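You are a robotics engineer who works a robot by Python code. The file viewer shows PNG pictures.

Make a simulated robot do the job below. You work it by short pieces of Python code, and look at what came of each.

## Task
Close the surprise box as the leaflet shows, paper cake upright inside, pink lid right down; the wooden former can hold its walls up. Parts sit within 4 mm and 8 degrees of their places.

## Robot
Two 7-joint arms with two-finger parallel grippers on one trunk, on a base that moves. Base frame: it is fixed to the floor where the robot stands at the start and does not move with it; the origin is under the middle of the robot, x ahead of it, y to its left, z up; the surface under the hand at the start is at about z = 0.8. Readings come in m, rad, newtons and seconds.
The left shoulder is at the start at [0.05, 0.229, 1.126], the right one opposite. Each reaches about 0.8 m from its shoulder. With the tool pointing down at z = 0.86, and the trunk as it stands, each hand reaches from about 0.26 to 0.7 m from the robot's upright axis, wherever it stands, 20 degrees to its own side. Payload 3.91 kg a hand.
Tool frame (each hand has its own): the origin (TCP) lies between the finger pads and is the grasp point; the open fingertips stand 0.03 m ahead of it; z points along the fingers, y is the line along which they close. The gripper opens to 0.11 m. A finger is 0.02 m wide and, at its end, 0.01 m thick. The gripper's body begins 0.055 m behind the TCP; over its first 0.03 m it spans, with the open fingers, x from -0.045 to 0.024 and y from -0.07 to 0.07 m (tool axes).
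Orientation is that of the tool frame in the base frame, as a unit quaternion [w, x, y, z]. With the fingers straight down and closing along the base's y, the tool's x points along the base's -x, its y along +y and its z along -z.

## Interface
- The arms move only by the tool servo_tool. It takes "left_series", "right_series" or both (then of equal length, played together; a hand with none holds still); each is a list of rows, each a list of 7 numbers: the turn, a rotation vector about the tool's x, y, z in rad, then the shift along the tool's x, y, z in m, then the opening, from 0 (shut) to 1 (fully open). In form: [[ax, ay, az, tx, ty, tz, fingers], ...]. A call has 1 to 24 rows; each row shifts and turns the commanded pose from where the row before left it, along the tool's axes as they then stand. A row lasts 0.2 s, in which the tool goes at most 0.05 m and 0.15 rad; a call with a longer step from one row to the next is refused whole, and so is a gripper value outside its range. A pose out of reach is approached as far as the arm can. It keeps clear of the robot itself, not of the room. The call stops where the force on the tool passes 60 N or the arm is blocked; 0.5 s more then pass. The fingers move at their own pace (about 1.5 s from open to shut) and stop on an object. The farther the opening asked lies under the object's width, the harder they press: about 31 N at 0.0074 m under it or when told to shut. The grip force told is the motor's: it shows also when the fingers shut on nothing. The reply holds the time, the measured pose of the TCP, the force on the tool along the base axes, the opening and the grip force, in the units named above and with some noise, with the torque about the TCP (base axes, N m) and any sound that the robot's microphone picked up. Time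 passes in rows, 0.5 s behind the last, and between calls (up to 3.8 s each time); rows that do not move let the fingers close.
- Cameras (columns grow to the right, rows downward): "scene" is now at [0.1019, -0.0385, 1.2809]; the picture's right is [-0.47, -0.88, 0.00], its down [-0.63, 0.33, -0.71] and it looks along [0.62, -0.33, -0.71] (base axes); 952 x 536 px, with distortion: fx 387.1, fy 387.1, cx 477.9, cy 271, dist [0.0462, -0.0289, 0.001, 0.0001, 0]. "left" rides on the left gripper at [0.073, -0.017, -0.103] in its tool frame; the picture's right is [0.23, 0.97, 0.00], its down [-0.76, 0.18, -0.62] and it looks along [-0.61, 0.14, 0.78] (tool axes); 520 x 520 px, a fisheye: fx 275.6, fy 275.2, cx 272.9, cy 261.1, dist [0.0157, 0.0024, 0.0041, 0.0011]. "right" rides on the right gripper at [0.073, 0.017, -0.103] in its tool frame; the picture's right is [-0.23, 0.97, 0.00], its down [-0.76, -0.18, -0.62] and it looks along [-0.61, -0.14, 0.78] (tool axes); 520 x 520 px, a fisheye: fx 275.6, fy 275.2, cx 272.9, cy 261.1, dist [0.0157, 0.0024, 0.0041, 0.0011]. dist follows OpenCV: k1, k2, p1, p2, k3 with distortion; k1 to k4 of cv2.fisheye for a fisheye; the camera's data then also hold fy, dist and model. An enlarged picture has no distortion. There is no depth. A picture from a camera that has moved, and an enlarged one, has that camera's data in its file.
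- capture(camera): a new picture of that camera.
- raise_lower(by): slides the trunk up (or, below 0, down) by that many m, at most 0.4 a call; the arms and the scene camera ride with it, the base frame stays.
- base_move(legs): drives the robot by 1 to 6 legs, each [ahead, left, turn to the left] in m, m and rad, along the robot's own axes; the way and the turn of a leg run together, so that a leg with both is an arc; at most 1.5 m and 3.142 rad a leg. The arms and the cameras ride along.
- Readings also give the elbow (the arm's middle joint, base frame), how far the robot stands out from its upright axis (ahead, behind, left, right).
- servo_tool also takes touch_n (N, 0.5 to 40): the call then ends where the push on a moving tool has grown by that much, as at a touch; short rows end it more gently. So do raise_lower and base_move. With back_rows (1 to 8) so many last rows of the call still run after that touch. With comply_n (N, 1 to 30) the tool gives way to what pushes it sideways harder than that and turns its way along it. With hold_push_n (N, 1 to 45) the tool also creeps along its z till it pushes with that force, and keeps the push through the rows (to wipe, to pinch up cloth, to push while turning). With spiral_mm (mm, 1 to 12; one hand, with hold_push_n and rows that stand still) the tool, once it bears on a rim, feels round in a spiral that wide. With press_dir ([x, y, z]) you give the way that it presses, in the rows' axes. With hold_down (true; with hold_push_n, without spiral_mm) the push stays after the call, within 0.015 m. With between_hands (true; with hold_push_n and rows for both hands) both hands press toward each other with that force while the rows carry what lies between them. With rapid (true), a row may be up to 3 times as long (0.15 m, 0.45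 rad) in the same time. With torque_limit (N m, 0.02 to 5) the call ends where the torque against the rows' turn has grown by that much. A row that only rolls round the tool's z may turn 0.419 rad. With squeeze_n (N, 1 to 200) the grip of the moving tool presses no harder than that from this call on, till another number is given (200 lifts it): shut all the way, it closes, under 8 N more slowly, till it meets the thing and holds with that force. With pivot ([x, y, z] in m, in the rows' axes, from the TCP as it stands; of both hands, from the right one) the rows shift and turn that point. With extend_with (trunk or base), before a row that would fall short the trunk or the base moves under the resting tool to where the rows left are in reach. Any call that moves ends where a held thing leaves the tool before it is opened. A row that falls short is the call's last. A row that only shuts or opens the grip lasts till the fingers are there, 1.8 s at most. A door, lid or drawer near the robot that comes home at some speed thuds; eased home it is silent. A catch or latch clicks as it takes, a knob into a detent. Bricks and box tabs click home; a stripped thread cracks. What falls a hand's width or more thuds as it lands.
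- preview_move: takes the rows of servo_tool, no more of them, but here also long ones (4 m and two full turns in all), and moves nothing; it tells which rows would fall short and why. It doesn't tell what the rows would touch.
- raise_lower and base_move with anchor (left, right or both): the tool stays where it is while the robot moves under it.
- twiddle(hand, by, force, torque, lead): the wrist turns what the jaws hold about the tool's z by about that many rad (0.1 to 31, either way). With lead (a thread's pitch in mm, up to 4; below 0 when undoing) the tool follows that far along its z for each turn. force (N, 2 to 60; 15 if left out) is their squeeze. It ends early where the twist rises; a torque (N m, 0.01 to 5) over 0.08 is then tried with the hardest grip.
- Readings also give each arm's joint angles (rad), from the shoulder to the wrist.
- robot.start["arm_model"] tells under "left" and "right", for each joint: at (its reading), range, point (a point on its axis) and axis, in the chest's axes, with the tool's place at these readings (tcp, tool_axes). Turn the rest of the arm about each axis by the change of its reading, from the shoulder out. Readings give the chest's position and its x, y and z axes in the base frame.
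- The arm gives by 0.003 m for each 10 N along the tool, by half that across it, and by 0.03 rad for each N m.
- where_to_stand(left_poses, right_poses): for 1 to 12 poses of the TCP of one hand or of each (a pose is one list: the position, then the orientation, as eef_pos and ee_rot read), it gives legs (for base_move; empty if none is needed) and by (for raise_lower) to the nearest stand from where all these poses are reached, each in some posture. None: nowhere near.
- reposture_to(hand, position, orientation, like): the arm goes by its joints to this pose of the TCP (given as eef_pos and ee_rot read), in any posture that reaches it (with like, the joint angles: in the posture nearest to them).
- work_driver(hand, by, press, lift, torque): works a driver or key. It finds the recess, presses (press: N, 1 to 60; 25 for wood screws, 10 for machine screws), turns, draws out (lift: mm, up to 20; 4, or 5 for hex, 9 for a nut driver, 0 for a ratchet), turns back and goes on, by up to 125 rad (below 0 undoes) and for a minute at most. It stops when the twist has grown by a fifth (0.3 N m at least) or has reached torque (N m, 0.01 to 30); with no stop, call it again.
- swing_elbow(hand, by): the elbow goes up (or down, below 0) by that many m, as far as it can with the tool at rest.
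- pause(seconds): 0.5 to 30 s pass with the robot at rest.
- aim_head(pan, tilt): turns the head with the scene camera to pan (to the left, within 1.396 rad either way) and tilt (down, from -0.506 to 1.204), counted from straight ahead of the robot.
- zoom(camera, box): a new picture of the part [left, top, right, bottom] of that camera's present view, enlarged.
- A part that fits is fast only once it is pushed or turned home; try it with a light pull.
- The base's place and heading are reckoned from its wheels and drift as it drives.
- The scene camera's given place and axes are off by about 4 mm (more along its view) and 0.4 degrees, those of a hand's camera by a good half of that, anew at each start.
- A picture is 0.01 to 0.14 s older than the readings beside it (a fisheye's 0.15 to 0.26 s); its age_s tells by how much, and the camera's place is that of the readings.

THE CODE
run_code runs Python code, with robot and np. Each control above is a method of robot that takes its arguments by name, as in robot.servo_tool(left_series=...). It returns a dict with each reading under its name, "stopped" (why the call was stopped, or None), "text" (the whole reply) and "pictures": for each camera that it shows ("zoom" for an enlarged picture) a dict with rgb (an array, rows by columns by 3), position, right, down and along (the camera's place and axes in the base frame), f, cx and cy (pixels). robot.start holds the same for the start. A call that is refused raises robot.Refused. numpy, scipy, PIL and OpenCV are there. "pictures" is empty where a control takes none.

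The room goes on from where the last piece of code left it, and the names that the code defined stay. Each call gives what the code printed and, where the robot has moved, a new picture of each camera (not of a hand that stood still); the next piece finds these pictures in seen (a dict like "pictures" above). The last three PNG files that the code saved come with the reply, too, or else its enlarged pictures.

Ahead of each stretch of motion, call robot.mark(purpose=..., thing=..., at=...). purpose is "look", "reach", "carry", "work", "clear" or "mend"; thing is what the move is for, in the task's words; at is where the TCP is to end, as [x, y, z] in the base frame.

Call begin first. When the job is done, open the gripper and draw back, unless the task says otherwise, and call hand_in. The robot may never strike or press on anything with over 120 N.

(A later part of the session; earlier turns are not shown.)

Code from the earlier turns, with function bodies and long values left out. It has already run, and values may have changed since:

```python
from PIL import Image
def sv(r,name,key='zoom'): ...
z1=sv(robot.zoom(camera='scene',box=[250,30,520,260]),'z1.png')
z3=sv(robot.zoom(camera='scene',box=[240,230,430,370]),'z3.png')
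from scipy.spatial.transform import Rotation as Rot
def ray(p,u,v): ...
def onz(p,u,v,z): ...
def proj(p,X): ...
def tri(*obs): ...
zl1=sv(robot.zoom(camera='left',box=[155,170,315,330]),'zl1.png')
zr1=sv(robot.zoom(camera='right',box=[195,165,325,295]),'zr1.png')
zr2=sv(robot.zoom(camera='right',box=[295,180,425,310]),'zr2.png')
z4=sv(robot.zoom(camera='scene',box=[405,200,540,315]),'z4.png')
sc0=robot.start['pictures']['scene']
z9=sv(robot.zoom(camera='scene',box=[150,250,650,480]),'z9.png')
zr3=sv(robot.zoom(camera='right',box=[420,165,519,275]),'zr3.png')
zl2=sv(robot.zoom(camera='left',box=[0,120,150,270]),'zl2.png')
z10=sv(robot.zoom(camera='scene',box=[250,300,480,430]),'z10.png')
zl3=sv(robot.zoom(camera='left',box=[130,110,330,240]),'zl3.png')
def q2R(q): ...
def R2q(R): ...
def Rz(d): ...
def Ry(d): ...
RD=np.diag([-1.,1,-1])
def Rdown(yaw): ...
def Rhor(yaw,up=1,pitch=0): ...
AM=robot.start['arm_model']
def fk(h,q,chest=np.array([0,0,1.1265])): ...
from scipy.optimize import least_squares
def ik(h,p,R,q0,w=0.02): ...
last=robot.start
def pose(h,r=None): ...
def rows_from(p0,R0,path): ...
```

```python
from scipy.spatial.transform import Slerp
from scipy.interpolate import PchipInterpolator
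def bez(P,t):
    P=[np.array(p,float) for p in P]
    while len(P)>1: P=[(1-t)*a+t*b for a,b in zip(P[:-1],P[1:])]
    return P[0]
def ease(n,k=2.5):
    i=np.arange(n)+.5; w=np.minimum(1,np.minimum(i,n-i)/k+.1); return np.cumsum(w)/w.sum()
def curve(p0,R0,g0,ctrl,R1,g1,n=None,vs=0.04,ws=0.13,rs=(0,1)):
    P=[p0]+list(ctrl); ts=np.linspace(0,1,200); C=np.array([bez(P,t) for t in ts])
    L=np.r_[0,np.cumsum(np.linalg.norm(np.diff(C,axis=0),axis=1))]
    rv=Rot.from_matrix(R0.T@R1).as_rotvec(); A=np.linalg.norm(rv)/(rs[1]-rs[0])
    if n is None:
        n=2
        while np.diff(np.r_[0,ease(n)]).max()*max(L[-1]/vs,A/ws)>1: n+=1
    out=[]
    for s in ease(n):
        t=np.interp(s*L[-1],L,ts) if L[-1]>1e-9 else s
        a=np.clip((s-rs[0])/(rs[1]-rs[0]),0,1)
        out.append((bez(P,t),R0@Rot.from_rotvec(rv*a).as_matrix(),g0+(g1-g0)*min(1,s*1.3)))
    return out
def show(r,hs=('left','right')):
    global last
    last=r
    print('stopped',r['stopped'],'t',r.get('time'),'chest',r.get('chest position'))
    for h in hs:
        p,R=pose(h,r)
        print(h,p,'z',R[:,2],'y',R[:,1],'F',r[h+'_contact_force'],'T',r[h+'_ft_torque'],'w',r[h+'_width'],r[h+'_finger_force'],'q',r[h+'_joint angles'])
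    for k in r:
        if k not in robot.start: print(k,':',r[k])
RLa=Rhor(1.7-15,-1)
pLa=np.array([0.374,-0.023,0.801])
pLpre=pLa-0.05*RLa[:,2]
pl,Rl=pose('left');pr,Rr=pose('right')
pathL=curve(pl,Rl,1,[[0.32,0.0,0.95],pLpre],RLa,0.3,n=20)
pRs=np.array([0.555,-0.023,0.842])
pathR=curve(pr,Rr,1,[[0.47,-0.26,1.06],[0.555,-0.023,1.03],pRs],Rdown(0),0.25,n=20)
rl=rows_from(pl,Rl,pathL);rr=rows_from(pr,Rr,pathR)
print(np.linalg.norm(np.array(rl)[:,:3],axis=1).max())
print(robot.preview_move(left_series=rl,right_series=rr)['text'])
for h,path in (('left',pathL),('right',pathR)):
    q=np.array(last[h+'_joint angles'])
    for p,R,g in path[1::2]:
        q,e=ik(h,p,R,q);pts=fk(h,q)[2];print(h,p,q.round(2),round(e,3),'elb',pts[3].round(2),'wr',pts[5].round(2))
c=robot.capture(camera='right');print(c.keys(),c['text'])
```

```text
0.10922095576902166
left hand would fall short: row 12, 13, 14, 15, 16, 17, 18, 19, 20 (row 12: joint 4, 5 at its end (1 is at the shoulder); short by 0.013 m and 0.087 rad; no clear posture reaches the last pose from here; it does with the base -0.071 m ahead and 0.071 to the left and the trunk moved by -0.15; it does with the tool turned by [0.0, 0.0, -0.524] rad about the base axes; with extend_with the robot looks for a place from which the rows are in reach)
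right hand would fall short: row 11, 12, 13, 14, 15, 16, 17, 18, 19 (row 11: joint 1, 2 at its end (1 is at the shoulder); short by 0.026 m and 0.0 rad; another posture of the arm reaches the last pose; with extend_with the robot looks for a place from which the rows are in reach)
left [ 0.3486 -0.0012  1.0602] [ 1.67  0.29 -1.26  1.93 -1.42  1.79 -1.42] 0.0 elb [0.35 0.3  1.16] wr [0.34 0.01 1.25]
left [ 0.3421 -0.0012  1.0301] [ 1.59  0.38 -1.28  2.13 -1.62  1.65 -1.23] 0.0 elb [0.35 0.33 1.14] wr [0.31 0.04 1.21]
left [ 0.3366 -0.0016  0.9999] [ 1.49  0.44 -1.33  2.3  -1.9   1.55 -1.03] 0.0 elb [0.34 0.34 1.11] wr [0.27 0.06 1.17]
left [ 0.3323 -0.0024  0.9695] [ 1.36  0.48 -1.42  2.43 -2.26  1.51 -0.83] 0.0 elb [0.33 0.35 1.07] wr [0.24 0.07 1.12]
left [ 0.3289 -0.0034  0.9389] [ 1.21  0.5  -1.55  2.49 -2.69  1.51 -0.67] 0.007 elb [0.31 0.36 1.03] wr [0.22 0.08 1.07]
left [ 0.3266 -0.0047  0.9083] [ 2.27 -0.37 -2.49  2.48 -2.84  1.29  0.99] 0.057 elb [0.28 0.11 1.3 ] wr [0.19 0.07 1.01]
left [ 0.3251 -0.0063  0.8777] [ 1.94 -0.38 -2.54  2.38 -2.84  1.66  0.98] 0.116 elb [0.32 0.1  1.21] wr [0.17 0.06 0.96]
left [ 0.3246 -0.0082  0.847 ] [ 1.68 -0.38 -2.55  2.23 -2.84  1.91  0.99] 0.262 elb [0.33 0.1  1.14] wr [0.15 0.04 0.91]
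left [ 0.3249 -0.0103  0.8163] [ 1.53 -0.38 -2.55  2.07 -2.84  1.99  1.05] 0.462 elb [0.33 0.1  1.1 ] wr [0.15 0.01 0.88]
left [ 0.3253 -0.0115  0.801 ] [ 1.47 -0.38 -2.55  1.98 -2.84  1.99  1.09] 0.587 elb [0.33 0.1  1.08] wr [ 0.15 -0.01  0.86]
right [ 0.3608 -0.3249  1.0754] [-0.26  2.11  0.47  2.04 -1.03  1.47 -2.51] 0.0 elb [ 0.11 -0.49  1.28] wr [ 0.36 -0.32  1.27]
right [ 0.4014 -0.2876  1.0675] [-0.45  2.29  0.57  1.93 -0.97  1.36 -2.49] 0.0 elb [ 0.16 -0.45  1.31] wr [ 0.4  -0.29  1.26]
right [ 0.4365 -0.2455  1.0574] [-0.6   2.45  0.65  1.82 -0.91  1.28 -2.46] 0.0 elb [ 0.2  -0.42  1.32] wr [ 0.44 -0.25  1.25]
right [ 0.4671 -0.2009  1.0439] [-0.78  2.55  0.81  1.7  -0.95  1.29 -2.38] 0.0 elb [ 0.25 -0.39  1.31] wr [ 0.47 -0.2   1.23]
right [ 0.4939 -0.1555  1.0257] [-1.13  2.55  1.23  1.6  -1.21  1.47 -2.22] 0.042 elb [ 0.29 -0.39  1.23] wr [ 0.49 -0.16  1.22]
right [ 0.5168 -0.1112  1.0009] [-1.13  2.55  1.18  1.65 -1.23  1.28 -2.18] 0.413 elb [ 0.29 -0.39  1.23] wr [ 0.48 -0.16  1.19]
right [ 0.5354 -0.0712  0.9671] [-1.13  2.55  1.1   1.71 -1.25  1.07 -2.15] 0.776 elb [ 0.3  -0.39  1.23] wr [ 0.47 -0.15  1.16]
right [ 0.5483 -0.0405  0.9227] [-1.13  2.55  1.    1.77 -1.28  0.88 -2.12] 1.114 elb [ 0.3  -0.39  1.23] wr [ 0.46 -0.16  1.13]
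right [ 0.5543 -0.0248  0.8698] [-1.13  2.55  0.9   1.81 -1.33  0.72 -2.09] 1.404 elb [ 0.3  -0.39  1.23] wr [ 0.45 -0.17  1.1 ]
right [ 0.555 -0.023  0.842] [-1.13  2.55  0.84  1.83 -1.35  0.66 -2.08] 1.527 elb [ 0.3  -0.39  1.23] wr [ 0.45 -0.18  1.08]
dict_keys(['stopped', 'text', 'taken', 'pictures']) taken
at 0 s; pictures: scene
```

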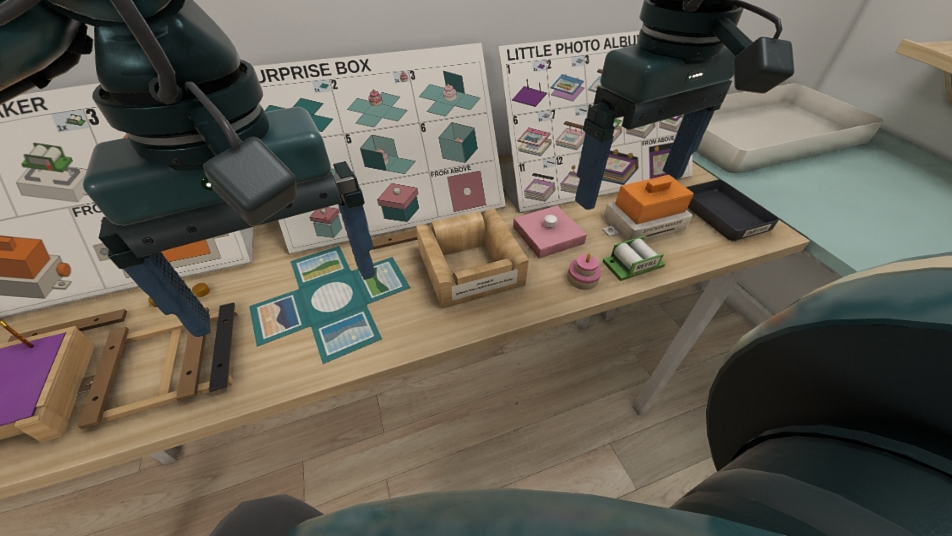

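```python
def prev(h,path,start=None):
    p,R=start or pose(h)
    return robot.preview_move(**{h+'_series':rows_from(p,R,[(np.array(a,float),b,c) for a,b,c in path])})['text']
for yaw in (0,-8,30,60):
  for hd in (-28,-35):
    Ra=Rhor(hd,-1);Rb=Rhor(hd,-1)
    pa=np.array([0.38,-0.005,0.802]);pb=np.array([0.415,-0.225,0.862])
    pre=pa-0.045*Ra[:,2]
    s0=np.array([0.475,-0.012,0.85])
    mid=curve(s0,Rdown(yaw-9),0.3,[[0.40,-0.0,0.92],pre+[0,0,.1],pre],Ra,.3,n=8)
    path=[([0.555,-0.023,0.88],Rdown(yaw),.3),([0.555,-0.023,0.83],Rdown(yaw),.3),([0.475,-0.012,0.83],Rdown(yaw-9),.3)]+mid+[(pa,Ra,0),(pa+[0,0,.1],Ra,0),(pb+[0,0,.04],Rb,0),(pb,Rb,0),(pb-0.045*Rb[:,2],Rb,.3)]
    print(yaw,hd,prev('left',path))
for yaw in (-53,-8,37,82):
    R=Rdown(yaw)
    path=[([0.422,-0.41,0.92],R,.3),([0.422,-0.41,0.85],R,.3),([0.422,-0.41,0.95],R,.3),([0.537,-0.253,0.95],R,.3),([0.537,-0.253,0.85],R,.3),([0.537,-0.253,0.95],R,.3),([0.545,-0.425,0.95],R,.3),([0.545,-0.425,0.85],R,.3)]
    print('R',yaw,prev('right',path))
    q=np.array(last['right_joint angles'])
    for p,R,g in path:
        q,e=ik('right',np.array(p),R,q);pts=fk('right',q)[2];print(p,q.round(2),round(e,3),'elb',pts[3].round(2))
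```

```text
0 -28 left hand would fall short: row 8, 9, 10, 11, 12, 13, 14, 15, 16 (row 8: joint 5 at its end (1 is at the shoulder); short by 0.015 m and 0.14 rad; the last pose is in reach with the trunk moved by -0.05 m; with extend_with the robot looks for a place from which the rows are in reach)
0 -35 left hand would fall short: row 10, 11, 12, 13, 14, 15, 16 (row 10: the arm would meet the robot's body; short by 0.006 m and 0.052 rad; another posture of the arm reaches the last pose; with extend_with the robot looks for a place from which the rows are in reach)
-8 -28 left hand would fall short: row 9, 10, 11, 12, 13, 14, 15, 16 (row 9: the arm would meet the robot's body; short by 0.03 m and 0.279 rad; the last pose is in reach with the trunk moved by -0.05 m; with extend_with the robot looks for a place from which the rows are in reach)
-8 -35 left hand would fall short: row 10, 11, 12, 13, 14, 15, 16 (row 10: the arm would meet the robot's body; short by 0.003 m and 0.035 rad; another posture of the arm reaches the last pose; with extend_with the robot looks for a place from which the rows are in reach)
30 -28 left hand would fall short: row 8, 9, 10, 11, 12, 13, 14, 15, 16 (row 8: joint 5 at its end (1 is at the shoulder); short by 0.024 m and 0.192 rad; the last pose is in reach with the trunk moved by -0.05 m; with extend_with the robot looks for a place from which the rows are in reach)
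30 -35 left hand would fall short: row 8, 9, 10, 11, 12, 13, 14, 15, 16 (row 8: joint 5 at its end (1 is at the shoulder); short by 0.016 m and 0.122 rad; another posture of the arm reaches the last pose; with extend_with the robot looks for a place from which the rows are in reach)
60 -28 left hand would fall short: row 8, 9, 10, 11, 12, 13, 14, 15, 16 (row 8: joint 5 at its end (1 is at the shoulder); short by 0.024 m and 0.192 rad; the last pose is in reach with the trunk moved by -0.05 m; with extend_with the robot looks for a place from which the rows are in reach)
60 -35 left hand would fall short: row 8, 9, 10, 11, 12, 13, 14, 15, 16 (row 8: joint 5 at its end (1 is at the shoulder); short by 0.024 m and 0.192 rad; another posture of the arm reaches the last pose; with extend_with the robot looks for a place from which the rows are in reach)
R -53 right hand would fall short: row 5 (row 5: joint 1, 2 at its end (1 is at the shoulder); short by 0.045 m and 0.0 rad; another posture of the arm reaches the last pose; with extend_with the robot looks for a place from which the rows are in reach)
[0.422, -0.41, 0.92] [-0.66  2.11  0.29  1.78 -1.21  1.08 -1.84] 0.0 elb [ 0.17 -0.49  1.24]
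[0.422, -0.41, 0.85] [-0.88  2.14  0.31  1.75 -1.26  0.9  -1.81] 0.0 elb [ 0.2  -0.49  1.22]
[0.422, -0.41, 0.95] [-0.58  2.11  0.29  1.79 -1.18  1.16 -1.85] 0.0 elb [ 0.16 -0.49  1.25]
[0.537, -0.253, 0.95] [-1.07  2.55  0.8   1.43 -1.07  1.2  -1.65] 0.0 elb [ 0.29 -0.39  1.24]
[0.537, -0.253, 0.85] [-1.13  2.55  0.61  1.54 -1.1   0.85 -1.61] 0.269 elb [ 0.29 -0.39  1.22]
[0.537, -0.253, 0.95] [-1.08  2.55  0.8   1.43 -1.07  1.2  -1.65] 0.0 elb [ 0.29 -0.39  1.24]
[0.545, -0.425, 0.95] [-1.11  2.32  0.75  1.16 -1.08  1.3  -2.08] 0.0 elb [ 0.25 -0.45  1.21]
[0.545, -0.425, 0.85] [-1.13  2.55  0.23  1.17 -0.6   0.87 -2.27] 0.076 elb [ 0.29 -0.4   1.22]
R -8 right hand would fall short: row 5, 8 (row 5: joint 1, 2 at its end (1 is at the shoulder); short by 0.046 m and 0.0 rad; another posture of the arm reaches the last pose; with extend_with the robot looks for a place from which the rows are in reach)
[0.422, -0.41, 0.92] [-0.69  2.07  0.36  1.78 -1.25  1.13 -2.6 ] 0.0 elb [ 0.16 -0.5   1.23]
[0.422, -0.41, 0.85] [-0.9   2.1   0.37  1.75 -1.3   0.94 -2.58] 0.0 elb [ 0.19 -0.49  1.21]
[0.422, -0.41, 0.95] [-0.61  2.06  0.37  1.79 -1.23  1.21 -2.62] 0.0 elb [ 0.15 -0.5   1.24]
[0.537, -0.253, 0.95] [-1.08  2.55  0.8   1.43 -1.07  1.2  -2.43] 0.0 elb [ 0.29 -0.39  1.24]
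[0.537, -0.253, 0.85] [-1.13  2.55  0.61  1.54 -1.1   0.85 -2.4 ] 0.269 elb [ 0.29 -0.39  1.22]
[0.537, -0.253, 0.95] [-1.08  2.55  0.8   1.43 -1.07  1.2  -2.43] 0.0 elb [ 0.29 -0.39  1.24]
[0.545, -0.425, 0.95] [-1.11  2.32  0.75  1.16 -1.08  1.3  -2.87] 0.0 elb [ 0.25 -0.45  1.21]
[0.545, -0.425, 0.85] [-1.13  2.52  0.28  1.2  -0.69  0.88 -2.98] 0.101 elb [ 0.29 -0.4   1.22]
R 37 right hand would fall short: row 1, 2, 3, 4, 5, 6, 7, 8 (row 1: joint 7 at its end (1 is at the shoulder); short by 0.067 m and 0.209 rad; another posture of the arm reaches the last pose; with extend_with the robot looks for a place from which the rows are in reach)
[0.422, -0.41, 0.92] [-0.81  1.97  0.57  1.94 -1.57  1.23 -2.98] 0.471 elb [ 0.16 -0.51  1.2 ]
[0.422, -0.41, 0.85] [-0.87  2.14  0.31  1.9  -1.57  0.87 -2.98] 0.383 elb [ 0.19 -0.49  1.22]
[0.422, -0.41, 0.95] [-0.93  1.9   0.84  1.94 -1.57  1.41 -2.98] 0.501 elb [ 0.15 -0.52  1.18]
[0.537, -0.253, 0.95] [-1.13  2.47  0.95  1.54 -1.29  1.25 -2.98] 0.249 elb [ 0.28 -0.41  1.22]
[0.537, -0.253, 0.85] [-1.13  2.55  0.63  1.6  -1.25  0.85 -2.98] 0.336 elb [ 0.3  -0.39  1.22]
[0.537, -0.253, 0.95] [-1.13  2.47  0.95  1.54 -1.29  1.25 -2.98] 0.249 elb [ 0.28 -0.41  1.22]
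[0.545, -0.425, 0.95] [-1.12  2.17  0.92  1.56 -1.57  1.26 -2.98] 0.811 elb [ 0.22 -0.48  1.2 ]
[0.545, -0.425, 0.85] [-1.13  2.33  0.53  1.53 -1.52  0.84 -2.98] 0.718 elb [ 0.26 -0.45  1.2 ]
R 82 right hand would fall short: row 1, 2, 3, 4, 5, 6, 7, 8 (row 1: joint 7 at its end (1 is at the shoulder); short by 0.125 m and 0.925 rad; another posture of the arm reaches the last pose; with extend_with the robot looks for a place from which the rows are in reach)
[0.422, -0.41, 0.92] [-0.54  2.55 -0.35  2.11 -2.26  0.05 -2.98] 0.887 elb [ 0.2  -0.41  1.33]
[0.422, -0.41, 0.85] [-0.77  2.55 -0.26  2.   -2.23  0.03 -2.98] 0.664 elb [ 0.24 -0.41  1.29]
[0.422, -0.41, 0.95] [-0.45  2.55 -0.38  2.15 -2.27  0.06 -2.98] 0.999 elb [ 0.18 -0.41  1.35]
[0.537, -0.253, 0.95] [-0.86  2.55  0.51  1.97 -1.79  0.72 -2.98] 1.136 elb [ 0.26 -0.39  1.28]
[0.537, -0.253, 0.85] [-1.1   2.55  0.5   1.86 -1.94  0.61 -2.98] 0.944 elb [ 0.29 -0.4   1.23]
[0.537, -0.253, 0.95] [-0.86  2.55  0.51  1.97 -1.79  0.72 -2.98] 1.136 elb [ 0.26 -0.39  1.28]
[0.545, -0.425, 0.95] [-0.88  2.55 -0.19  1.25 -2.84 -0.87 -2.22] 0.937 elb [ 0.26 -0.41  1.27]
[0.545, -0.425, 0.85] [-1.09  2.55 -0.11  1.26 -2.84 -0.66 -2.25] 0.767 elb [ 0.29 -0.4   1.23]
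at 0 s; pictures: scene
```

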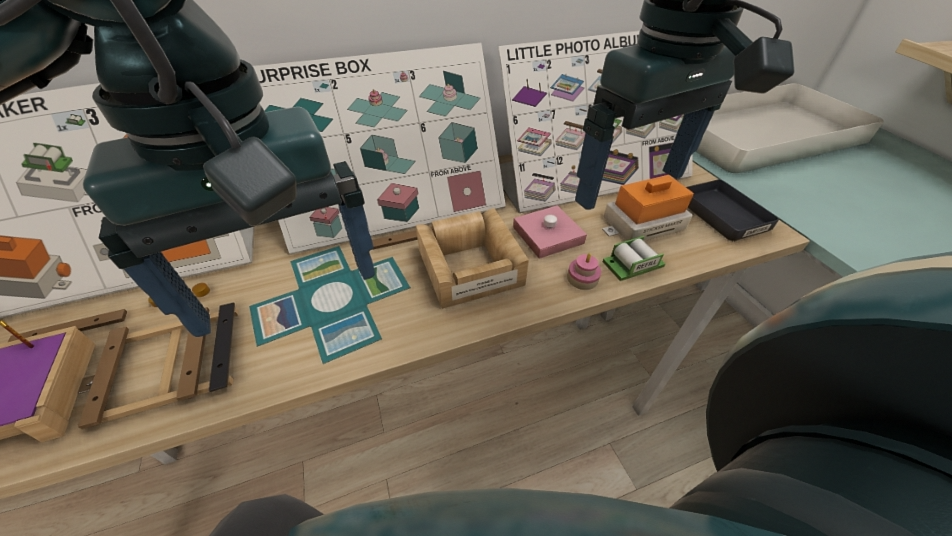

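```python
rng=np.random.default_rng(0)
def sols(h,p,R,n=40):
    lo,hi=np.array(AM[h]['range']).T;out=[]
    for i in range(n):
        q,e=ik(h,np.array(p,float),R,rng.uniform(lo,hi),w=0.003)
        if e<0.003:
            m=np.minimum(q-lo,hi-q).min()
            if all(np.abs(q-o[1]).max()>0.35 for o in out): out.append((m,q))
    return sorted(out,key=lambda a:-a[0])
def ps(h,p,R,k=6):
    for m,q in sols(h,p,R)[:k]:
        pts=fk(h,q)[2];print('  ',round(m,2),q.round(2),'elb',pts[3].round(2),'wr',pts[5].round(2))
Ra=Rhor(-28,-1)
pa=np.array([0.38,-0.005,0.802]);pb=np.array([0.415,-0.225,0.862]);pre=pa-0.045*Ra[:,2]
for nm,p in (('pre',pre),('pb',pb)):
    print(nm);ps('left',p,Ra)
print('slide');ps('left',[0.555,-0.023,0.83],Rdown(0))
for nm,p in (('cake',[0.422,-0.41,0.85]),('former',[0.537,-0.253,0.85]),('lid',[0.545,-0.425,0.85])):
    print(nm);ps('right',p,Rdown(-8))
LP=[[*map(float,p),*R2q(R)] for p,R in [([0.555,-0.023,0.83],Rdown(0)),(pre,Ra),(pa,Ra),(pa+[0,0,.1],Ra),((pa+pb)/2+[0,0,.07],Ra),(pb,Ra),(pb-0.045*Ra[:,2],Ra)]]
RP=[[*map(float,p),*R2q(Rdown(-8))] for p in [[0.422,-0.41,0.85],[0.537,-0.253,0.85],[0.545,-0.425,0.85],[0.537,-0.253,0.98]]]
print(robot.where_to_stand(left_poses=LP,right_poses=RP)['text'])
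```

```text
pre
   0.53 [ 0.21  0.61 -1.4   1.98  1.75  0.9   0.21] elb [0.11 0.39 0.87] wr [0.17 0.11 0.8 ]
   0.52 [-0.5   0.12 -0.52  1.98  0.22  0.09  1.2 ] elb [-0.08  0.26  0.85] wr [0.17 0.11 0.8 ]
   0.44 [-0.55  0.04 -0.45  1.98 -0.73  0.12  2.1 ] elb [-0.1   0.23  0.85] wr [0.17 0.11 0.8 ]
   0.35 [-0.48  0.15 -0.55  1.98 -2.52 -0.11 -2.32] elb [-0.08  0.27  0.85] wr [0.17 0.11 0.8 ]
   0.24 [-0.62 -0.16 -0.31  1.98 -1.37  0.32  2.61] elb [-0.11  0.17  0.87] wr [0.17 0.11 0.8 ]
   0.17 [ 1.06  0.34 -2.4   1.98  2.2   1.65  0.53] elb [0.3  0.32 0.97] wr [0.17 0.11 0.8 ]
pb
   0.25 [ 0.54 -0.15 -1.46  1.4   2.11  0.98 -0.05] elb [0.21 0.16 0.87] wr [ 0.25 -0.14  0.86]
   0.22 [ 0.88 -0.18 -1.82  1.4   2.41  1.25  0.2 ] elb [0.28 0.16 0.93] wr [ 0.25 -0.14  0.86]
   0.07 [ 0.89 -0.18 -1.83  1.4  -0.72 -1.26 -2.93] elb [0.28 0.15 0.93] wr [ 0.25 -0.14  0.86]
   0.03 [ 0.01 -0.37 -0.9   1.4  -1.51 -0.43  2.83] elb [0.06 0.1  0.84] wr [ 0.25 -0.14  0.86]
   0.02 [ 1.29 -0.38 -2.26  1.4  -0.27 -1.47 -2.53] elb [0.32 0.1  1.04] wr [ 0.25 -0.14  0.86]
   0.02 [ 0.35 -0.19 -1.27  1.4  -1.18 -0.81  2.98] elb [0.16 0.15 0.85] wr [ 0.25 -0.14  0.86]
slide
   0.35 [ 1.44 -0.05 -1.75  0.83  1.59 -1.36  0.89] elb [0.36 0.19 1.08] wr [ 0.55 -0.02  1.02]
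   0.34 [ 1.25 -0.06 -1.32  0.83 -1.98  1.55 -2.29] elb [0.34 0.19 1.04] wr [ 0.55 -0.02  1.02]
   0.34 [ 1.49 -0.06 -1.85  0.83 -1.44  1.31 -2.25] elb [0.36 0.19 1.1 ] wr [ 0.55 -0.02  1.02]
   0.26 [ 1.08 -0.15 -0.89  0.83 -2.44  1.71 -2.41] elb [0.32 0.17 0.99] wr [ 0.55 -0.02  1.02]
   0.22 [ 1.04 -0.18 -0.78  0.83  0.58 -1.74  0.7 ] elb [0.32 0.16 0.99] wr [ 0.55 -0.02  1.02]
   0.08 [ 0.94 -0.32 -0.41  0.83  0.15 -1.8   0.53] elb [0.3  0.12 0.97] wr [ 0.55 -0.02  1.02]
cake
   0.61 [ 1.66  1.28 -1.95  1.75  1.54 -1.27  0.6 ] elb [ 0.16 -0.52  1.13] wr [ 0.42 -0.41  1.04]
   0.46 [ 1.57  1.29 -1.85  1.75 -1.62  1.3  -2.54] elb [ 0.15 -0.52  1.12] wr [ 0.42 -0.41  1.04]
   0.45 [ 1.19  1.29 -1.39  1.75 -1.7   1.41 -2.55] elb [ 0.15 -0.52  1.09] wr [ 0.42 -0.41  1.04]
   0.24 [ 0.45  1.05 -0.38  1.75  1.12 -1.77  0.49] elb [ 0.14 -0.49  0.99] wr [ 0.42 -0.41  1.04]
   0.23 [ 0.45  1.04 -0.37  1.75 -2.02  1.77 -2.66] elb [ 0.14 -0.49  0.99] wr [ 0.42 -0.41  1.04]
   0.04 [ 1.05 -0.36  1.21  1.75 -1.11 -1.79 -1.1 ] elb [ 0.31 -0.14  0.98] wr [ 0.42 -0.41  1.04]
former
   0.62 [ 1.45  0.73 -1.67  1.38  1.52 -1.39  0.81] elb [ 0.29 -0.42  1.1 ] wr [ 0.54 -0.25  1.04]
   0.59 [ 1.42  0.73 -1.61  1.38 -1.66  1.41 -2.34] elb [ 0.29 -0.42  1.09] wr [ 0.54 -0.25  1.04]
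   0.4 [ 1.76  0.64 -2.17  1.38  1.83 -1.13  0.78] elb [ 0.31 -0.4   1.16] wr [ 0.54 -0.25  1.04]
   0.39 [ 1.15  0.69 -1.18  1.38  1.24 -1.62  0.76] elb [ 0.28 -0.41  1.03] wr [ 0.54 -0.25  1.04]
   0.33 [ 1.09  0.67 -1.06  1.38 -1.98  1.68 -2.4 ] elb [ 0.28 -0.41  1.02] wr [ 0.54 -0.25  1.04]
   0.02 [ 0.79  0.38 -0.43  1.38 -2.52  1.99 -2.66] elb [ 0.27 -0.34  0.93] wr [ 0.54 -0.25  1.04]
lid
   0.67 [ 1.5   0.91 -1.75  1.11  1.64 -1.34  0.34] elb [ 0.25 -0.46  1.11] wr [ 0.55 -0.42  1.04]
   0.51 [ 1.25  0.91 -1.31  1.11  1.39 -1.49  0.33] elb [ 0.25 -0.46  1.07] wr [ 0.55 -0.43  1.04]
   0.42 [ 1.7   0.86 -2.14  1.11  1.87 -1.2   0.31] elb [ 0.26 -0.45  1.14] wr [ 0.55 -0.43  1.04]
   0.32 [ 1.75 -0.05  2.24  1.11  1.07  1.09  2.41] elb [ 0.36 -0.23  1.17] wr [ 0.55 -0.43  1.04]
   0.26 [ 1.11 -0.1   1.04  1.11  2.2   1.75  2.45] elb [ 0.33 -0.22  1.  ] wr [ 0.55 -0.43  1.04]
   0.25 [ 1.56 -0.15  1.87  1.11  1.45  1.3   2.34] elb [ 0.36 -0.2   1.12] wr [ 0.55 -0.43  1.04]
legs: [[0.075, -0.375, 0.0], [0.0, 0.0, 0.262]]
by: 0.0
at 0 s; pictures: scene
```

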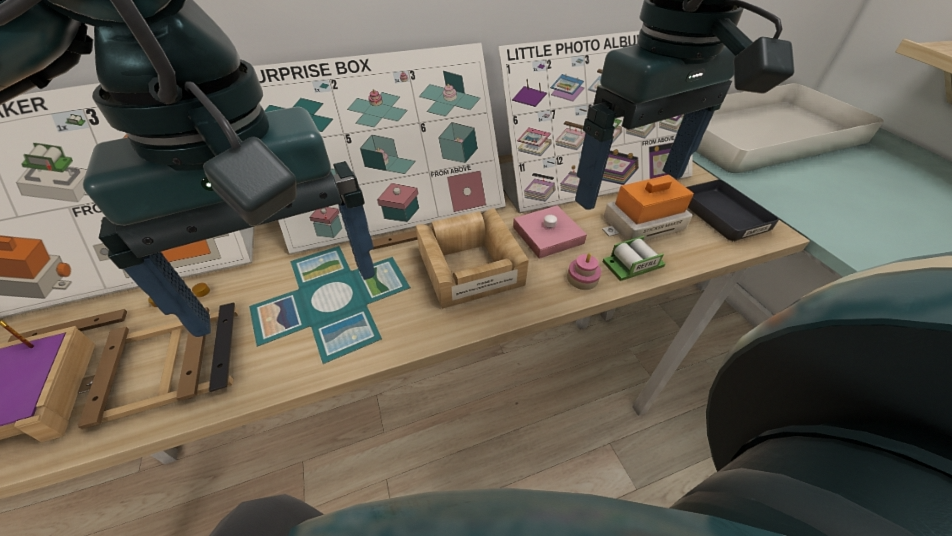

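```python
import time
def ok(h,p,R,b=(0,0,0),dz=0):
    Rb=Rz(b[2]);p2=Rb.T@(np.array(p)-[b[0],b[1],dz]);R2=Rb.T@R
    r=robot.where_to_stand(**{h+'_poses':[[*map(float,p2),*R2q(R2)]]})
    return r['text'].replace('\n',' ')
t0=time.time()
Lp=[([0.555,-0.023,0.83],Rdown(0)),(pre,Ra),(pa,Ra),(pa+[0,0,.1],Ra),((pa+pb)/2+[0,0,.07],Ra),(pb,Ra),(pb-0.045*Ra[:,2],Ra)]
for p,R in Lp: print(np.array(p),ok('left',p,R),time.time()-t0)
print(robot.where_to_stand(right_poses=RP)['text'])
```

```text
[ 0.555 -0.023  0.83 ] legs: [[0.075, -0.075, 0.0]] by: 0.0 0.18071699142456055
[0.3403 0.0161 0.802 ] legs: [[0.0, -0.075, 0.0]] by: 0.0 0.3862419128417969
[ 0.38  -0.005  0.802] legs: [] by: 0.1 0.5805296897888184
[ 0.38  -0.005  0.902] legs: [] by: -0.1 0.7779636383056641
[ 0.3975 -0.115   0.902 ] legs: [] by: -0.1 0.9694485664367676
[ 0.415 -0.225  0.862] legs: [] by: -0.1 1.1502370834350586
[ 0.3753 -0.2039  0.862 ] legs: [] by: -0.1 1.3489594459533691
legs: [[0.075, 0.0, 0.0]]
by: 0.0
at 0 s; pictures: scene
```

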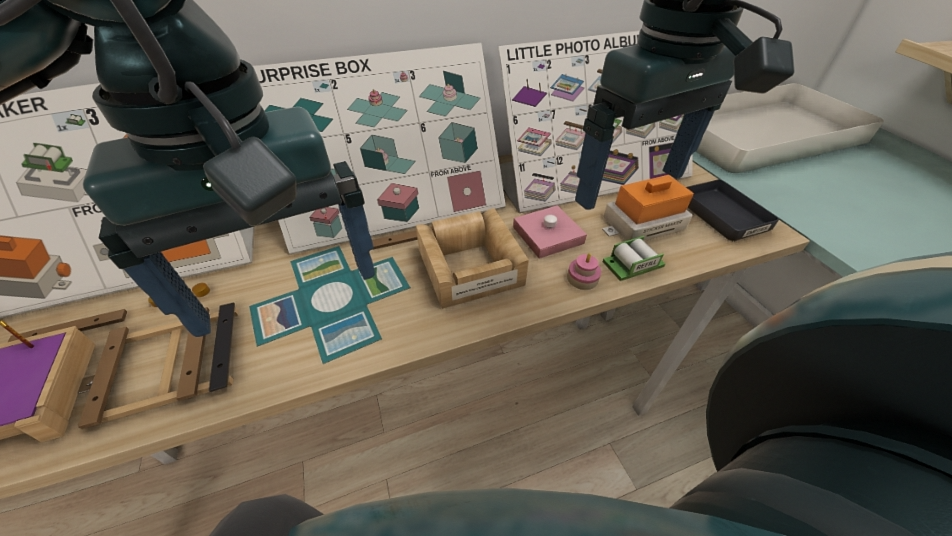

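```python
def wts(Lp,Rp,b,dz):
    Rb=Rz(b[2]);f=lambda L:[[*map(float,Rb.T@(np.array(p)-[b[0],b[1],dz])),*R2q(Rb.T@R)] for p,R in L]
    kw={}
    if Lp: kw['left_poses']=f(Lp)
    if Rp: kw['right_poses']=f(Rp)
    return robot.where_to_stand(**kw)['text'].replace('\n',' ')
Ra=Rhor(-23,-1);pre=pa-0.045*Ra[:,2]
Lp=[([0.545,-0.023,0.83],Rdown(0)),(pre,Ra),(pa,Ra),(pa+[0,0,.1],Ra),((pa+pb)/2+[0,0,.07],Ra),(pb,Ra),(pb-0.045*Ra[:,2],Ra)]
Rp=[(p,Rdown(-8)) for p in [[0.422,-0.41,0.85],[0.537,-0.253,0.85],[0.545,-0.425,0.85],[0.537,-0.253,0.98]]]
for b in [(0,-0.15,0),(0,-0.22,0),(0,-0.3,0),(0.03,-0.22,0),(-0.03,-0.22,-8),(0.0,-0.22,-8)]:
    for dz in (0,-0.07):
        print(b,dz,'L',wts(Lp,None,b,dz),'| R',wts(None,Rp,b,dz))
print(onz(sc0,808,242,0.805),onz(sc0,640,412,0.0),onz(sc0,760,280,0.0),onz(sc0,760,280,0.75))
```

```text
(0, -0.15, 0) 0 L legs: [[0.075, -0.225, 0.0]] by: 0.0 | R legs: [[0.075, 0.0, 0.0]] by: 0.0
(0, -0.15, 0) -0.07 L legs: [[0.075, -0.225, 0.0]] by: 0.1 | R legs: [[0.075, 0.0, 0.0]] by: 0.0
(0, -0.22, 0) 0 L legs: [[0.075, -0.15, 0.0]] by: 0.0 | R legs: [[0.075, 0.0, 0.0]] by: 0.0
(0, -0.22, 0) -0.07 L legs: [[0.075, -0.15, 0.0]] by: 0.1 | R legs: [[0.075, 0.0, 0.0]] by: 0.0
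(0, -0.3, 0) 0 L legs: [[0.0, 0.0, -0.262]] by: 0.0 | R legs: [[0.075, 0.075, 0.0]] by: 0.0
(0, -0.3, 0) -0.07 L legs: [] by: 0.1 | R legs: [[0.075, 0.075, 0.0]] by: 0.0
(0.03, -0.22, 0) 0 L legs: [[0.0, -0.15, 0.0]] by: 0.0 | R legs: [[0.075, 0.0, 0.0]] by: 0.0
(0.03, -0.22, 0) -0.07 L legs: [[0.0, -0.15, 0.0]] by: 0.0 | R legs: [[0.075, 0.0, 0.0]] by: 0.0
(-0.03, -0.22, -8) 0 L legs: [[0.075, -0.075, 0.0]] by: 0.0 | R legs: [[0.075, 0.075, 0.0]] by: 0.0
(-0.03, -0.22, -8) -0.07 L legs: [] by: 0.0 | R legs: [[0.075, 0.075, 0.0]] by: 0.0
(0.0, -0.22, -8) 0 L legs: [[0.0, -0.075, 0.0]] by: 0.0 | R legs: [[0.075, 0.075, 0.0]] by: 0.0
(0.0, -0.22, -8) -0.07 L legs: [[0.0, -0.075, 0.0]] by: 0.1 | R legs: [[0.075, 0.075, 0.0]] by: 0.0
[ 0.3038 -0.8343  0.805 ] [ 0.3754 -0.8075  0.    ] [ 0.587  -1.7332  0.    ] [ 0.303  -0.7409  0.75  ]
at 0 s; pictures: scene
```

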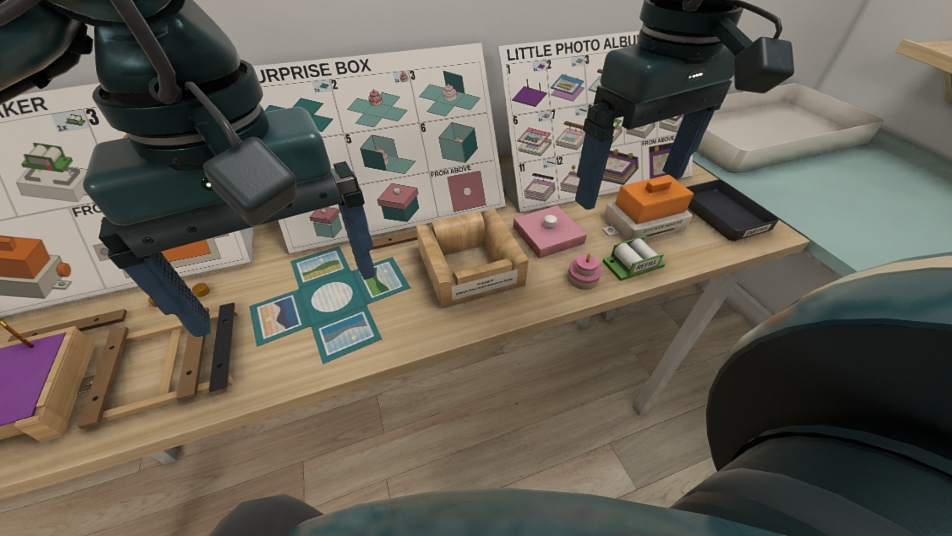

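```python
def virt(path,b,dz=0):
    Rb=Rz(b[2]);return [(Rb.T@(np.array(p)-[b[0],b[1],dz]),Rb.T@R,g) for p,R,g in path]
for b in [(0,-0.15,-8),(-0.02,-0.22,-8),(0,-0.25,-8),(0,-0.25,0)]:
  for up in (-1,1):
    for yaw in (0,):
        Ra=Rhor(-23,up);Rb=Ra
        pre=pa-0.045*Ra[:,2]
        s0=np.array([0.465,-0.012,0.85])
        mid=curve(s0,Rdown(yaw-9),0.3,[[0.40,-0.0,0.92],pre+[0,0,.1],pre],Ra,.3,n=10)
        path=[([0.545,-0.023,0.88],Rdown(yaw),.3),([0.545,-0.023,0.83],Rdown(yaw),.3),([0.465,-0.012,0.83],Rdown(yaw-9),.3)]+mid+[(pa,Ra,0),(pa+[0,0,.1],Ra,0),(pb+[0,0,.04],Rb,0),(pb,Rb,0),(pb-0.045*Rb[:,2],Rb,.3)]
        print(b,up,yaw,prev('left',virt(path,b)))
b=(0,-0.22,-8)
Ra=Rhor(-23,-1)
for nm,p in (('pre',pre),('lift',pa+[0,0,.1]),('pb',pb),('out',pb-0.045*Ra[:,2])):
    print(nm);p2,R2,_=virt([(p,Ra,0)],b)[0];ps('left',p2,R2)
for nm,p in (('cake',[0.422,-0.41,0.85]),('former',[0.537,-0.253,0.85]),('lid',[0.545,-0.425,0.85])):
    print(nm);p2,R2,_=virt([(p,Rdown(-8),0)],b)[0];ps('right',p2,R2,3)
```

```text
(0, -0.15, -8) -1 0 left hand would fall short: row 9, 10 (row 9: joint 4 at its end (1 is at the shoulder); short by 0.024 m and 0.227 rad; the last pose is in reach with the trunk moved by -0.05 m; with extend_with the robot looks for a place from which the rows are in reach)
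(0, -0.15, -8) 1 0 left hand would fall short: row 8, 9, 10, 11, 12, 13, 14, 15, 16, 17, 18 (row 8: joint 4 at its end (1 is at the shoulder); short by 0.016 m and 0.157 rad; another posture of the arm reaches the last pose; with extend_with the robot looks for a place from which the rows are in reach)
(-0.02, -0.22, -8) -1 0 left hand would fall short: row 10, 11, 12, 13, 14, 15, 16, 17, 18 (row 10: joint 3, 5 at its end (1 is at the shoulder); short by 0.02 m and 0.192 rad; another posture of the arm reaches the last pose; with extend_with the robot looks for a place from which the rows are in reach)
(-0.02, -0.22, -8) 1 0 left hand would fall short: row 8, 9, 10, 11, 12, 13, 14, 15, 16, 17, 18 (row 8: joint 4 at its end (1 is at the shoulder); short by 0.016 m and 0.157 rad; another posture of the arm reaches the last pose; with extend_with the robot looks for a place from which the rows are in reach)
(0, -0.25, -8) -1 0 every row is in reach
(0, -0.25, -8) 1 0 left hand would fall short: row 8, 9, 10, 11, 12, 13, 14, 15, 16, 17, 18 (row 8: joint 4 at its end (1 is at the shoulder); short by 0.028 m and 0.279 rad; another posture of the arm reaches the last pose; with extend_with the robot looks for a place from which the rows are in reach)
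(0, -0.25, 0) -1 0 left hand would fall short: row 10, 11, 12, 13, 14, 15, 16, 17, 18 (row 10: joint 3, 5 at its end (1 is at the shoulder); short by 0.019 m and 0.175 rad; another posture of the arm reaches the last pose; with extend_with the robot looks for a place from which the rows are in reach)
(0, -0.25, 0) 1 0 left hand would fall short: row 8, 9, 10, 11, 12, 13, 14, 15, 16, 17, 18 (row 8: joint 4 at its end (1 is at the shoulder); short by 0.009 m and 0.087 rad; another posture of the arm reaches the last pose; with extend_with the robot looks for a place from which the rows are in reach)
pre
   0.44 [ 0.33  1.29 -1.71  2.07 -1.6  -1.27 -2.31] elb [0.08 0.52 1.03] wr [0.12 0.33 0.8 ]
   0.44 [-0.05  1.29 -1.27  2.07 -1.66 -1.16 -2.3 ] elb [0.05 0.52 1.02] wr [0.12 0.33 0.8 ]
   0.44 [-0.37  1.23 -0.89  2.07 -1.73 -1.05 -2.29] elb [0.02 0.52 1.01] wr [0.12 0.33 0.8 ]
   0.44 [ 0.11  1.29 -1.46  2.07  1.51  1.21  0.83] elb [0.06 0.52 1.02] wr [0.12 0.33 0.8 ]
   0.44 [-0.46  1.2  -0.79  2.07  1.38  1.01  0.86] elb [0.01 0.51 1.01] wr [0.12 0.33 0.8 ]
   0.32 [-0.83  0.2   0.21  2.07 -0.59  0.45  2.41] elb [-0.16  0.3   0.91] wr [0.12 0.33 0.8 ]
lift
   0.14 [ 0.5   1.48 -1.61  2.37 -1.37 -1.08 -2.45] elb [0.07 0.54 1.08] wr [0.16 0.31 0.9 ]
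   0.14 [ 0.99  1.47 -2.11  2.37 -1.36 -1.13 -2.44] elb [0.09 0.54 1.09] wr [0.16 0.31 0.9 ]
   0.14 [-0.16  1.46 -0.92  2.37 -1.39 -1.01 -2.47] elb [0.05 0.54 1.08] wr [0.16 0.31 0.9 ]
   0.14 [-0.63  1.36 -0.39  2.37 -1.42 -0.89 -2.49] elb [0.02 0.53 1.06] wr [0.16 0.31 0.9 ]
   0.14 [-0.83  0.68  0.1   2.37 -1.62 -0.18 -2.56] elb [-0.11  0.43  0.95] wr [0.16 0.31 0.9 ]
   0.14 [-0.8   0.52  0.15  2.37 -2.32 -0.02 -1.92] elb [-0.13  0.39  0.93] wr [0.16 0.31 0.9 ]
pb
   0.43 [ 1.05  0.53 -2.08  2.08  2.32  1.56  0.36] elb [0.28 0.37 0.98] wr [0.23 0.1  0.86]
   0.43 [ 0.55  0.64 -1.53  2.08  2.12  1.21  0.09] elb [0.19 0.4  0.9 ] wr [0.23 0.1  0.86]
   0.43 [-0.13  0.35 -0.76  2.08  1.98  0.6  -0.3 ] elb [0.03 0.32 0.83] wr [0.23 0.1  0.86]
   0.39 [-0.38 -0.01 -0.44  2.08 -0.81 -0.21  2.2 ] elb [-0.05  0.22  0.83] wr [0.23 0.1  0.86]
   0.23 [-0.44 -0.17 -0.34  2.08  0.09 -0.13  1.19] elb [-0.06  0.17  0.84] wr [0.23 0.1  0.86]
   0.14 [-0.48 -0.26 -0.29  2.08  0.65 -0.17  0.56] elb [-0.07  0.14  0.85] wr [0.23 0.1  0.86]
out
   0.34 [ 0.64  0.68 -1.76  2.18  2.07  1.4   0.14] elb [0.2  0.41 0.92] wr [0.18 0.11 0.86]
   0.34 [ 0.13  0.64 -1.21  2.18  1.93  1.02 -0.04] elb [0.09 0.4  0.87] wr [0.18 0.11 0.86]
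   0.34 [-0.24  0.43 -0.8   2.18  1.85  0.64 -0.21] elb [-0.01  0.35  0.84] wr [0.18 0.11 0.86]
   0.34 [-0.58 -0.07 -0.39  2.18 -0.46 -0.08  1.77] elb [-0.1   0.2   0.86] wr [0.18 0.11 0.86]
   0.3 [-0.59 -0.1  -0.37  2.18 -0.01 -0.07  1.3 ] elb [-0.11  0.19  0.86] wr [0.18 0.11 0.86]
   0.25 [-0.61 -0.15 -0.34  2.18  0.67 -0.09  0.58] elb [-0.11  0.17  0.87] wr [0.18 0.11 0.86]
cake
   0.67 [ 1.53  0.61 -1.8   1.78 -1.65  1.33 -1.96] elb [ 0.31 -0.39  1.11] wr [ 0.44 -0.13  1.04]
   0.66 [ 1.52  0.61 -1.78  1.78  1.48 -1.35  1.18] elb [ 0.31 -0.39  1.11] wr [ 0.44 -0.13  1.04]
   0.33 [ 1.86  0.48 -2.23  1.78  1.75 -1.01  1.16] elb [ 0.32 -0.36  1.2 ] wr [ 0.44 -0.13  1.04]
former
   0.35 [ 1.45 -0.05 -1.67  0.93  1.53 -1.42  0.99] elb [ 0.36 -0.19  1.09] wr [0.54 0.04 1.04]
   0.35 [ 1.48 -0.05 -1.74  0.93 -1.55  1.39 -2.16] elb [ 0.36 -0.19  1.09] wr [0.54 0.04 1.04]
   0.31 [ 1.18 -0.1  -1.13  0.93 -2.17  1.69 -2.24] elb [ 0.34 -0.18  1.02] wr [0.54 0.04 1.04]
lid
   0.64 [ 1.49  0.36 -1.74  1.14  1.59 -1.37  0.78] elb [ 0.35 -0.32  1.1 ] wr [ 0.57 -0.13  1.04]
   0.56 [ 1.41  0.37 -1.58  1.14 -1.68  1.45 -2.36] elb [ 0.34 -0.32  1.08] wr [ 0.57 -0.13  1.04]
   0.31 [ 1.15  0.31 -1.08  1.14 -2.08  1.7  -2.44] elb [ 0.33 -0.31  1.01] wr [ 0.57 -0.13  1.04]
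at 0 s; pictures: scene
```

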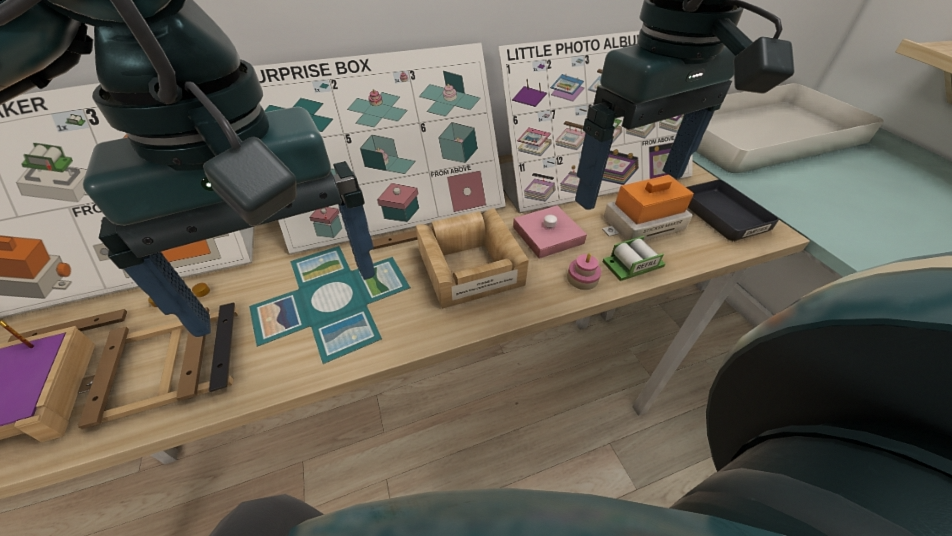

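```python
robot.mark(purpose='reach',thing='surprise box card',at=[0.349,-0.299,1.075])
r=robot.base_move(legs=[[0.0175,-0.25,-0.14]]);show(r);print(r['robot x, y, heading'])
r=robot.aim_head(pan=0.12,tilt=0.87);show(r)
```

```text
stopped None t 3.1 chest [-0.0011, -0.2555, 1.1255]
left [ 0.3478 -0.3068  1.074 ] z [-0.0001 -0.002  -1.    ] y [ 0.1417  0.9899 -0.002 ] F [-0.6, -0.1, -0.5] T [0.01, 0.0, -0.02] w 0.1098 0.0 q [1.707, 0.246, -1.258, 1.827, -1.347, 1.868, -1.504]
right [ 0.2844 -0.6417  1.0793] z [ 0.  0. -1.] y [0.1437 0.9896 0.    ] F [-0.8, 0.0, -0.6] T [0.03, 0.01, -0.01] w 0.1098 0.0 q [-0.133, 2.012, 0.407, 2.089, -1.066, 1.562, -2.505]
[-0.0005, -0.2563, -0.145]
stopped None t 4.5 chest [-0.0011, -0.2555, 1.1255]
left [ 0.3478 -0.3067  1.074 ] z [-0.0001 -0.002  -1.    ] y [ 0.1417  0.9899 -0.002 ] F [0.2, 0.2, -0.3] T [0.01, -0.01, -0.02] w 0.1098 0.1 q [1.707, 0.246, -1.258, 1.827, -1.347, 1.868, -1.504]
right [ 0.2844 -0.6418  1.0794] z [ 0.  0. -1.] y [0.1437 0.9896 0.    ] F [-0.1, 0.3, 0.1] T [-0.02, 0.0, -0.02] w 0.1098 0.0 q [-0.133, 2.012, 0.407, 2.089, -1.066, 1.562, -2.505]
at 5 s; pictures: scene, right, left
```

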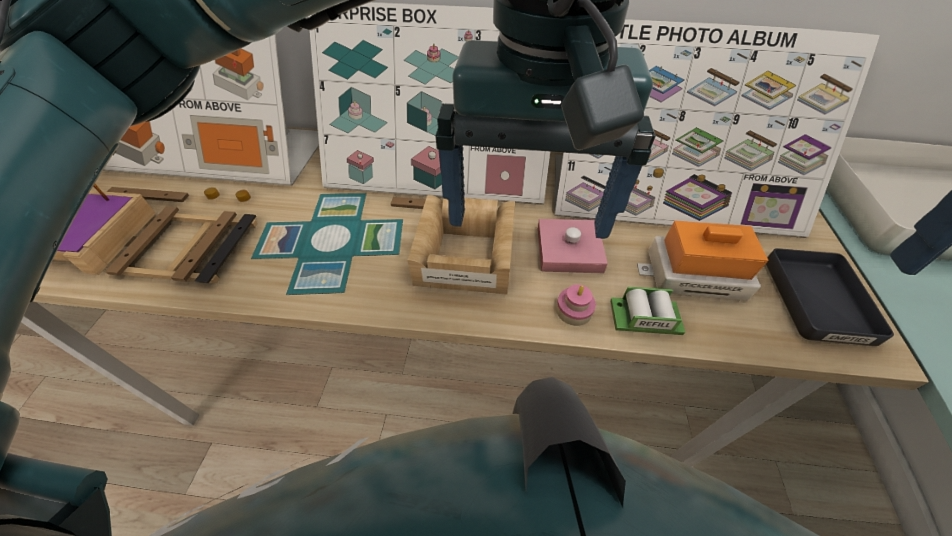

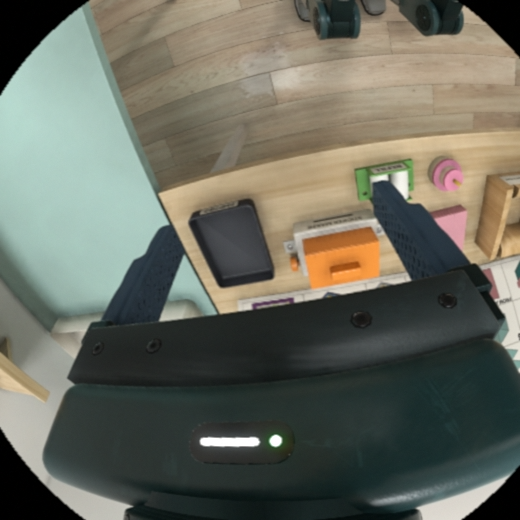

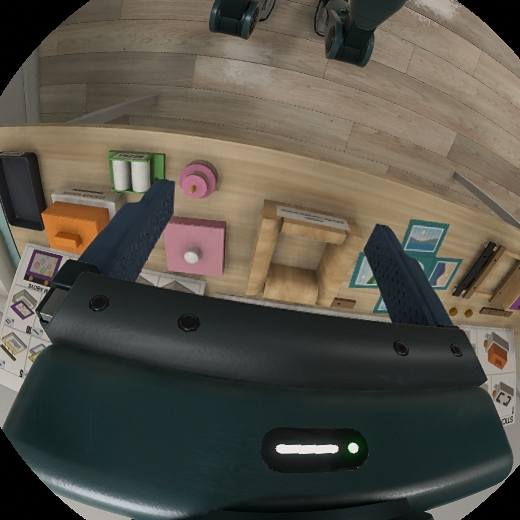

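```python
a1=sv(robot.zoom(camera='scene',box=[300,20,480,195]),'a1.png')
a2=sv(robot.zoom(camera='scene',box=[230,180,530,340]),'a2.png')
def zz(cam,box): return robot.zoom(camera=cam,box=box)['pictures']['zoom']
al1=zz('left',[240,190,365,315]);al2=zz('left',[375,195,480,300]);al3=zz('left',[135,155,260,280])
Image.fromarray(np.hstack([al1['rgb'],al2['rgb'],al3['rgb']])).save('al.png')
```

```text
at 5 s; pictures: a1.png, a2.png, al.png
```

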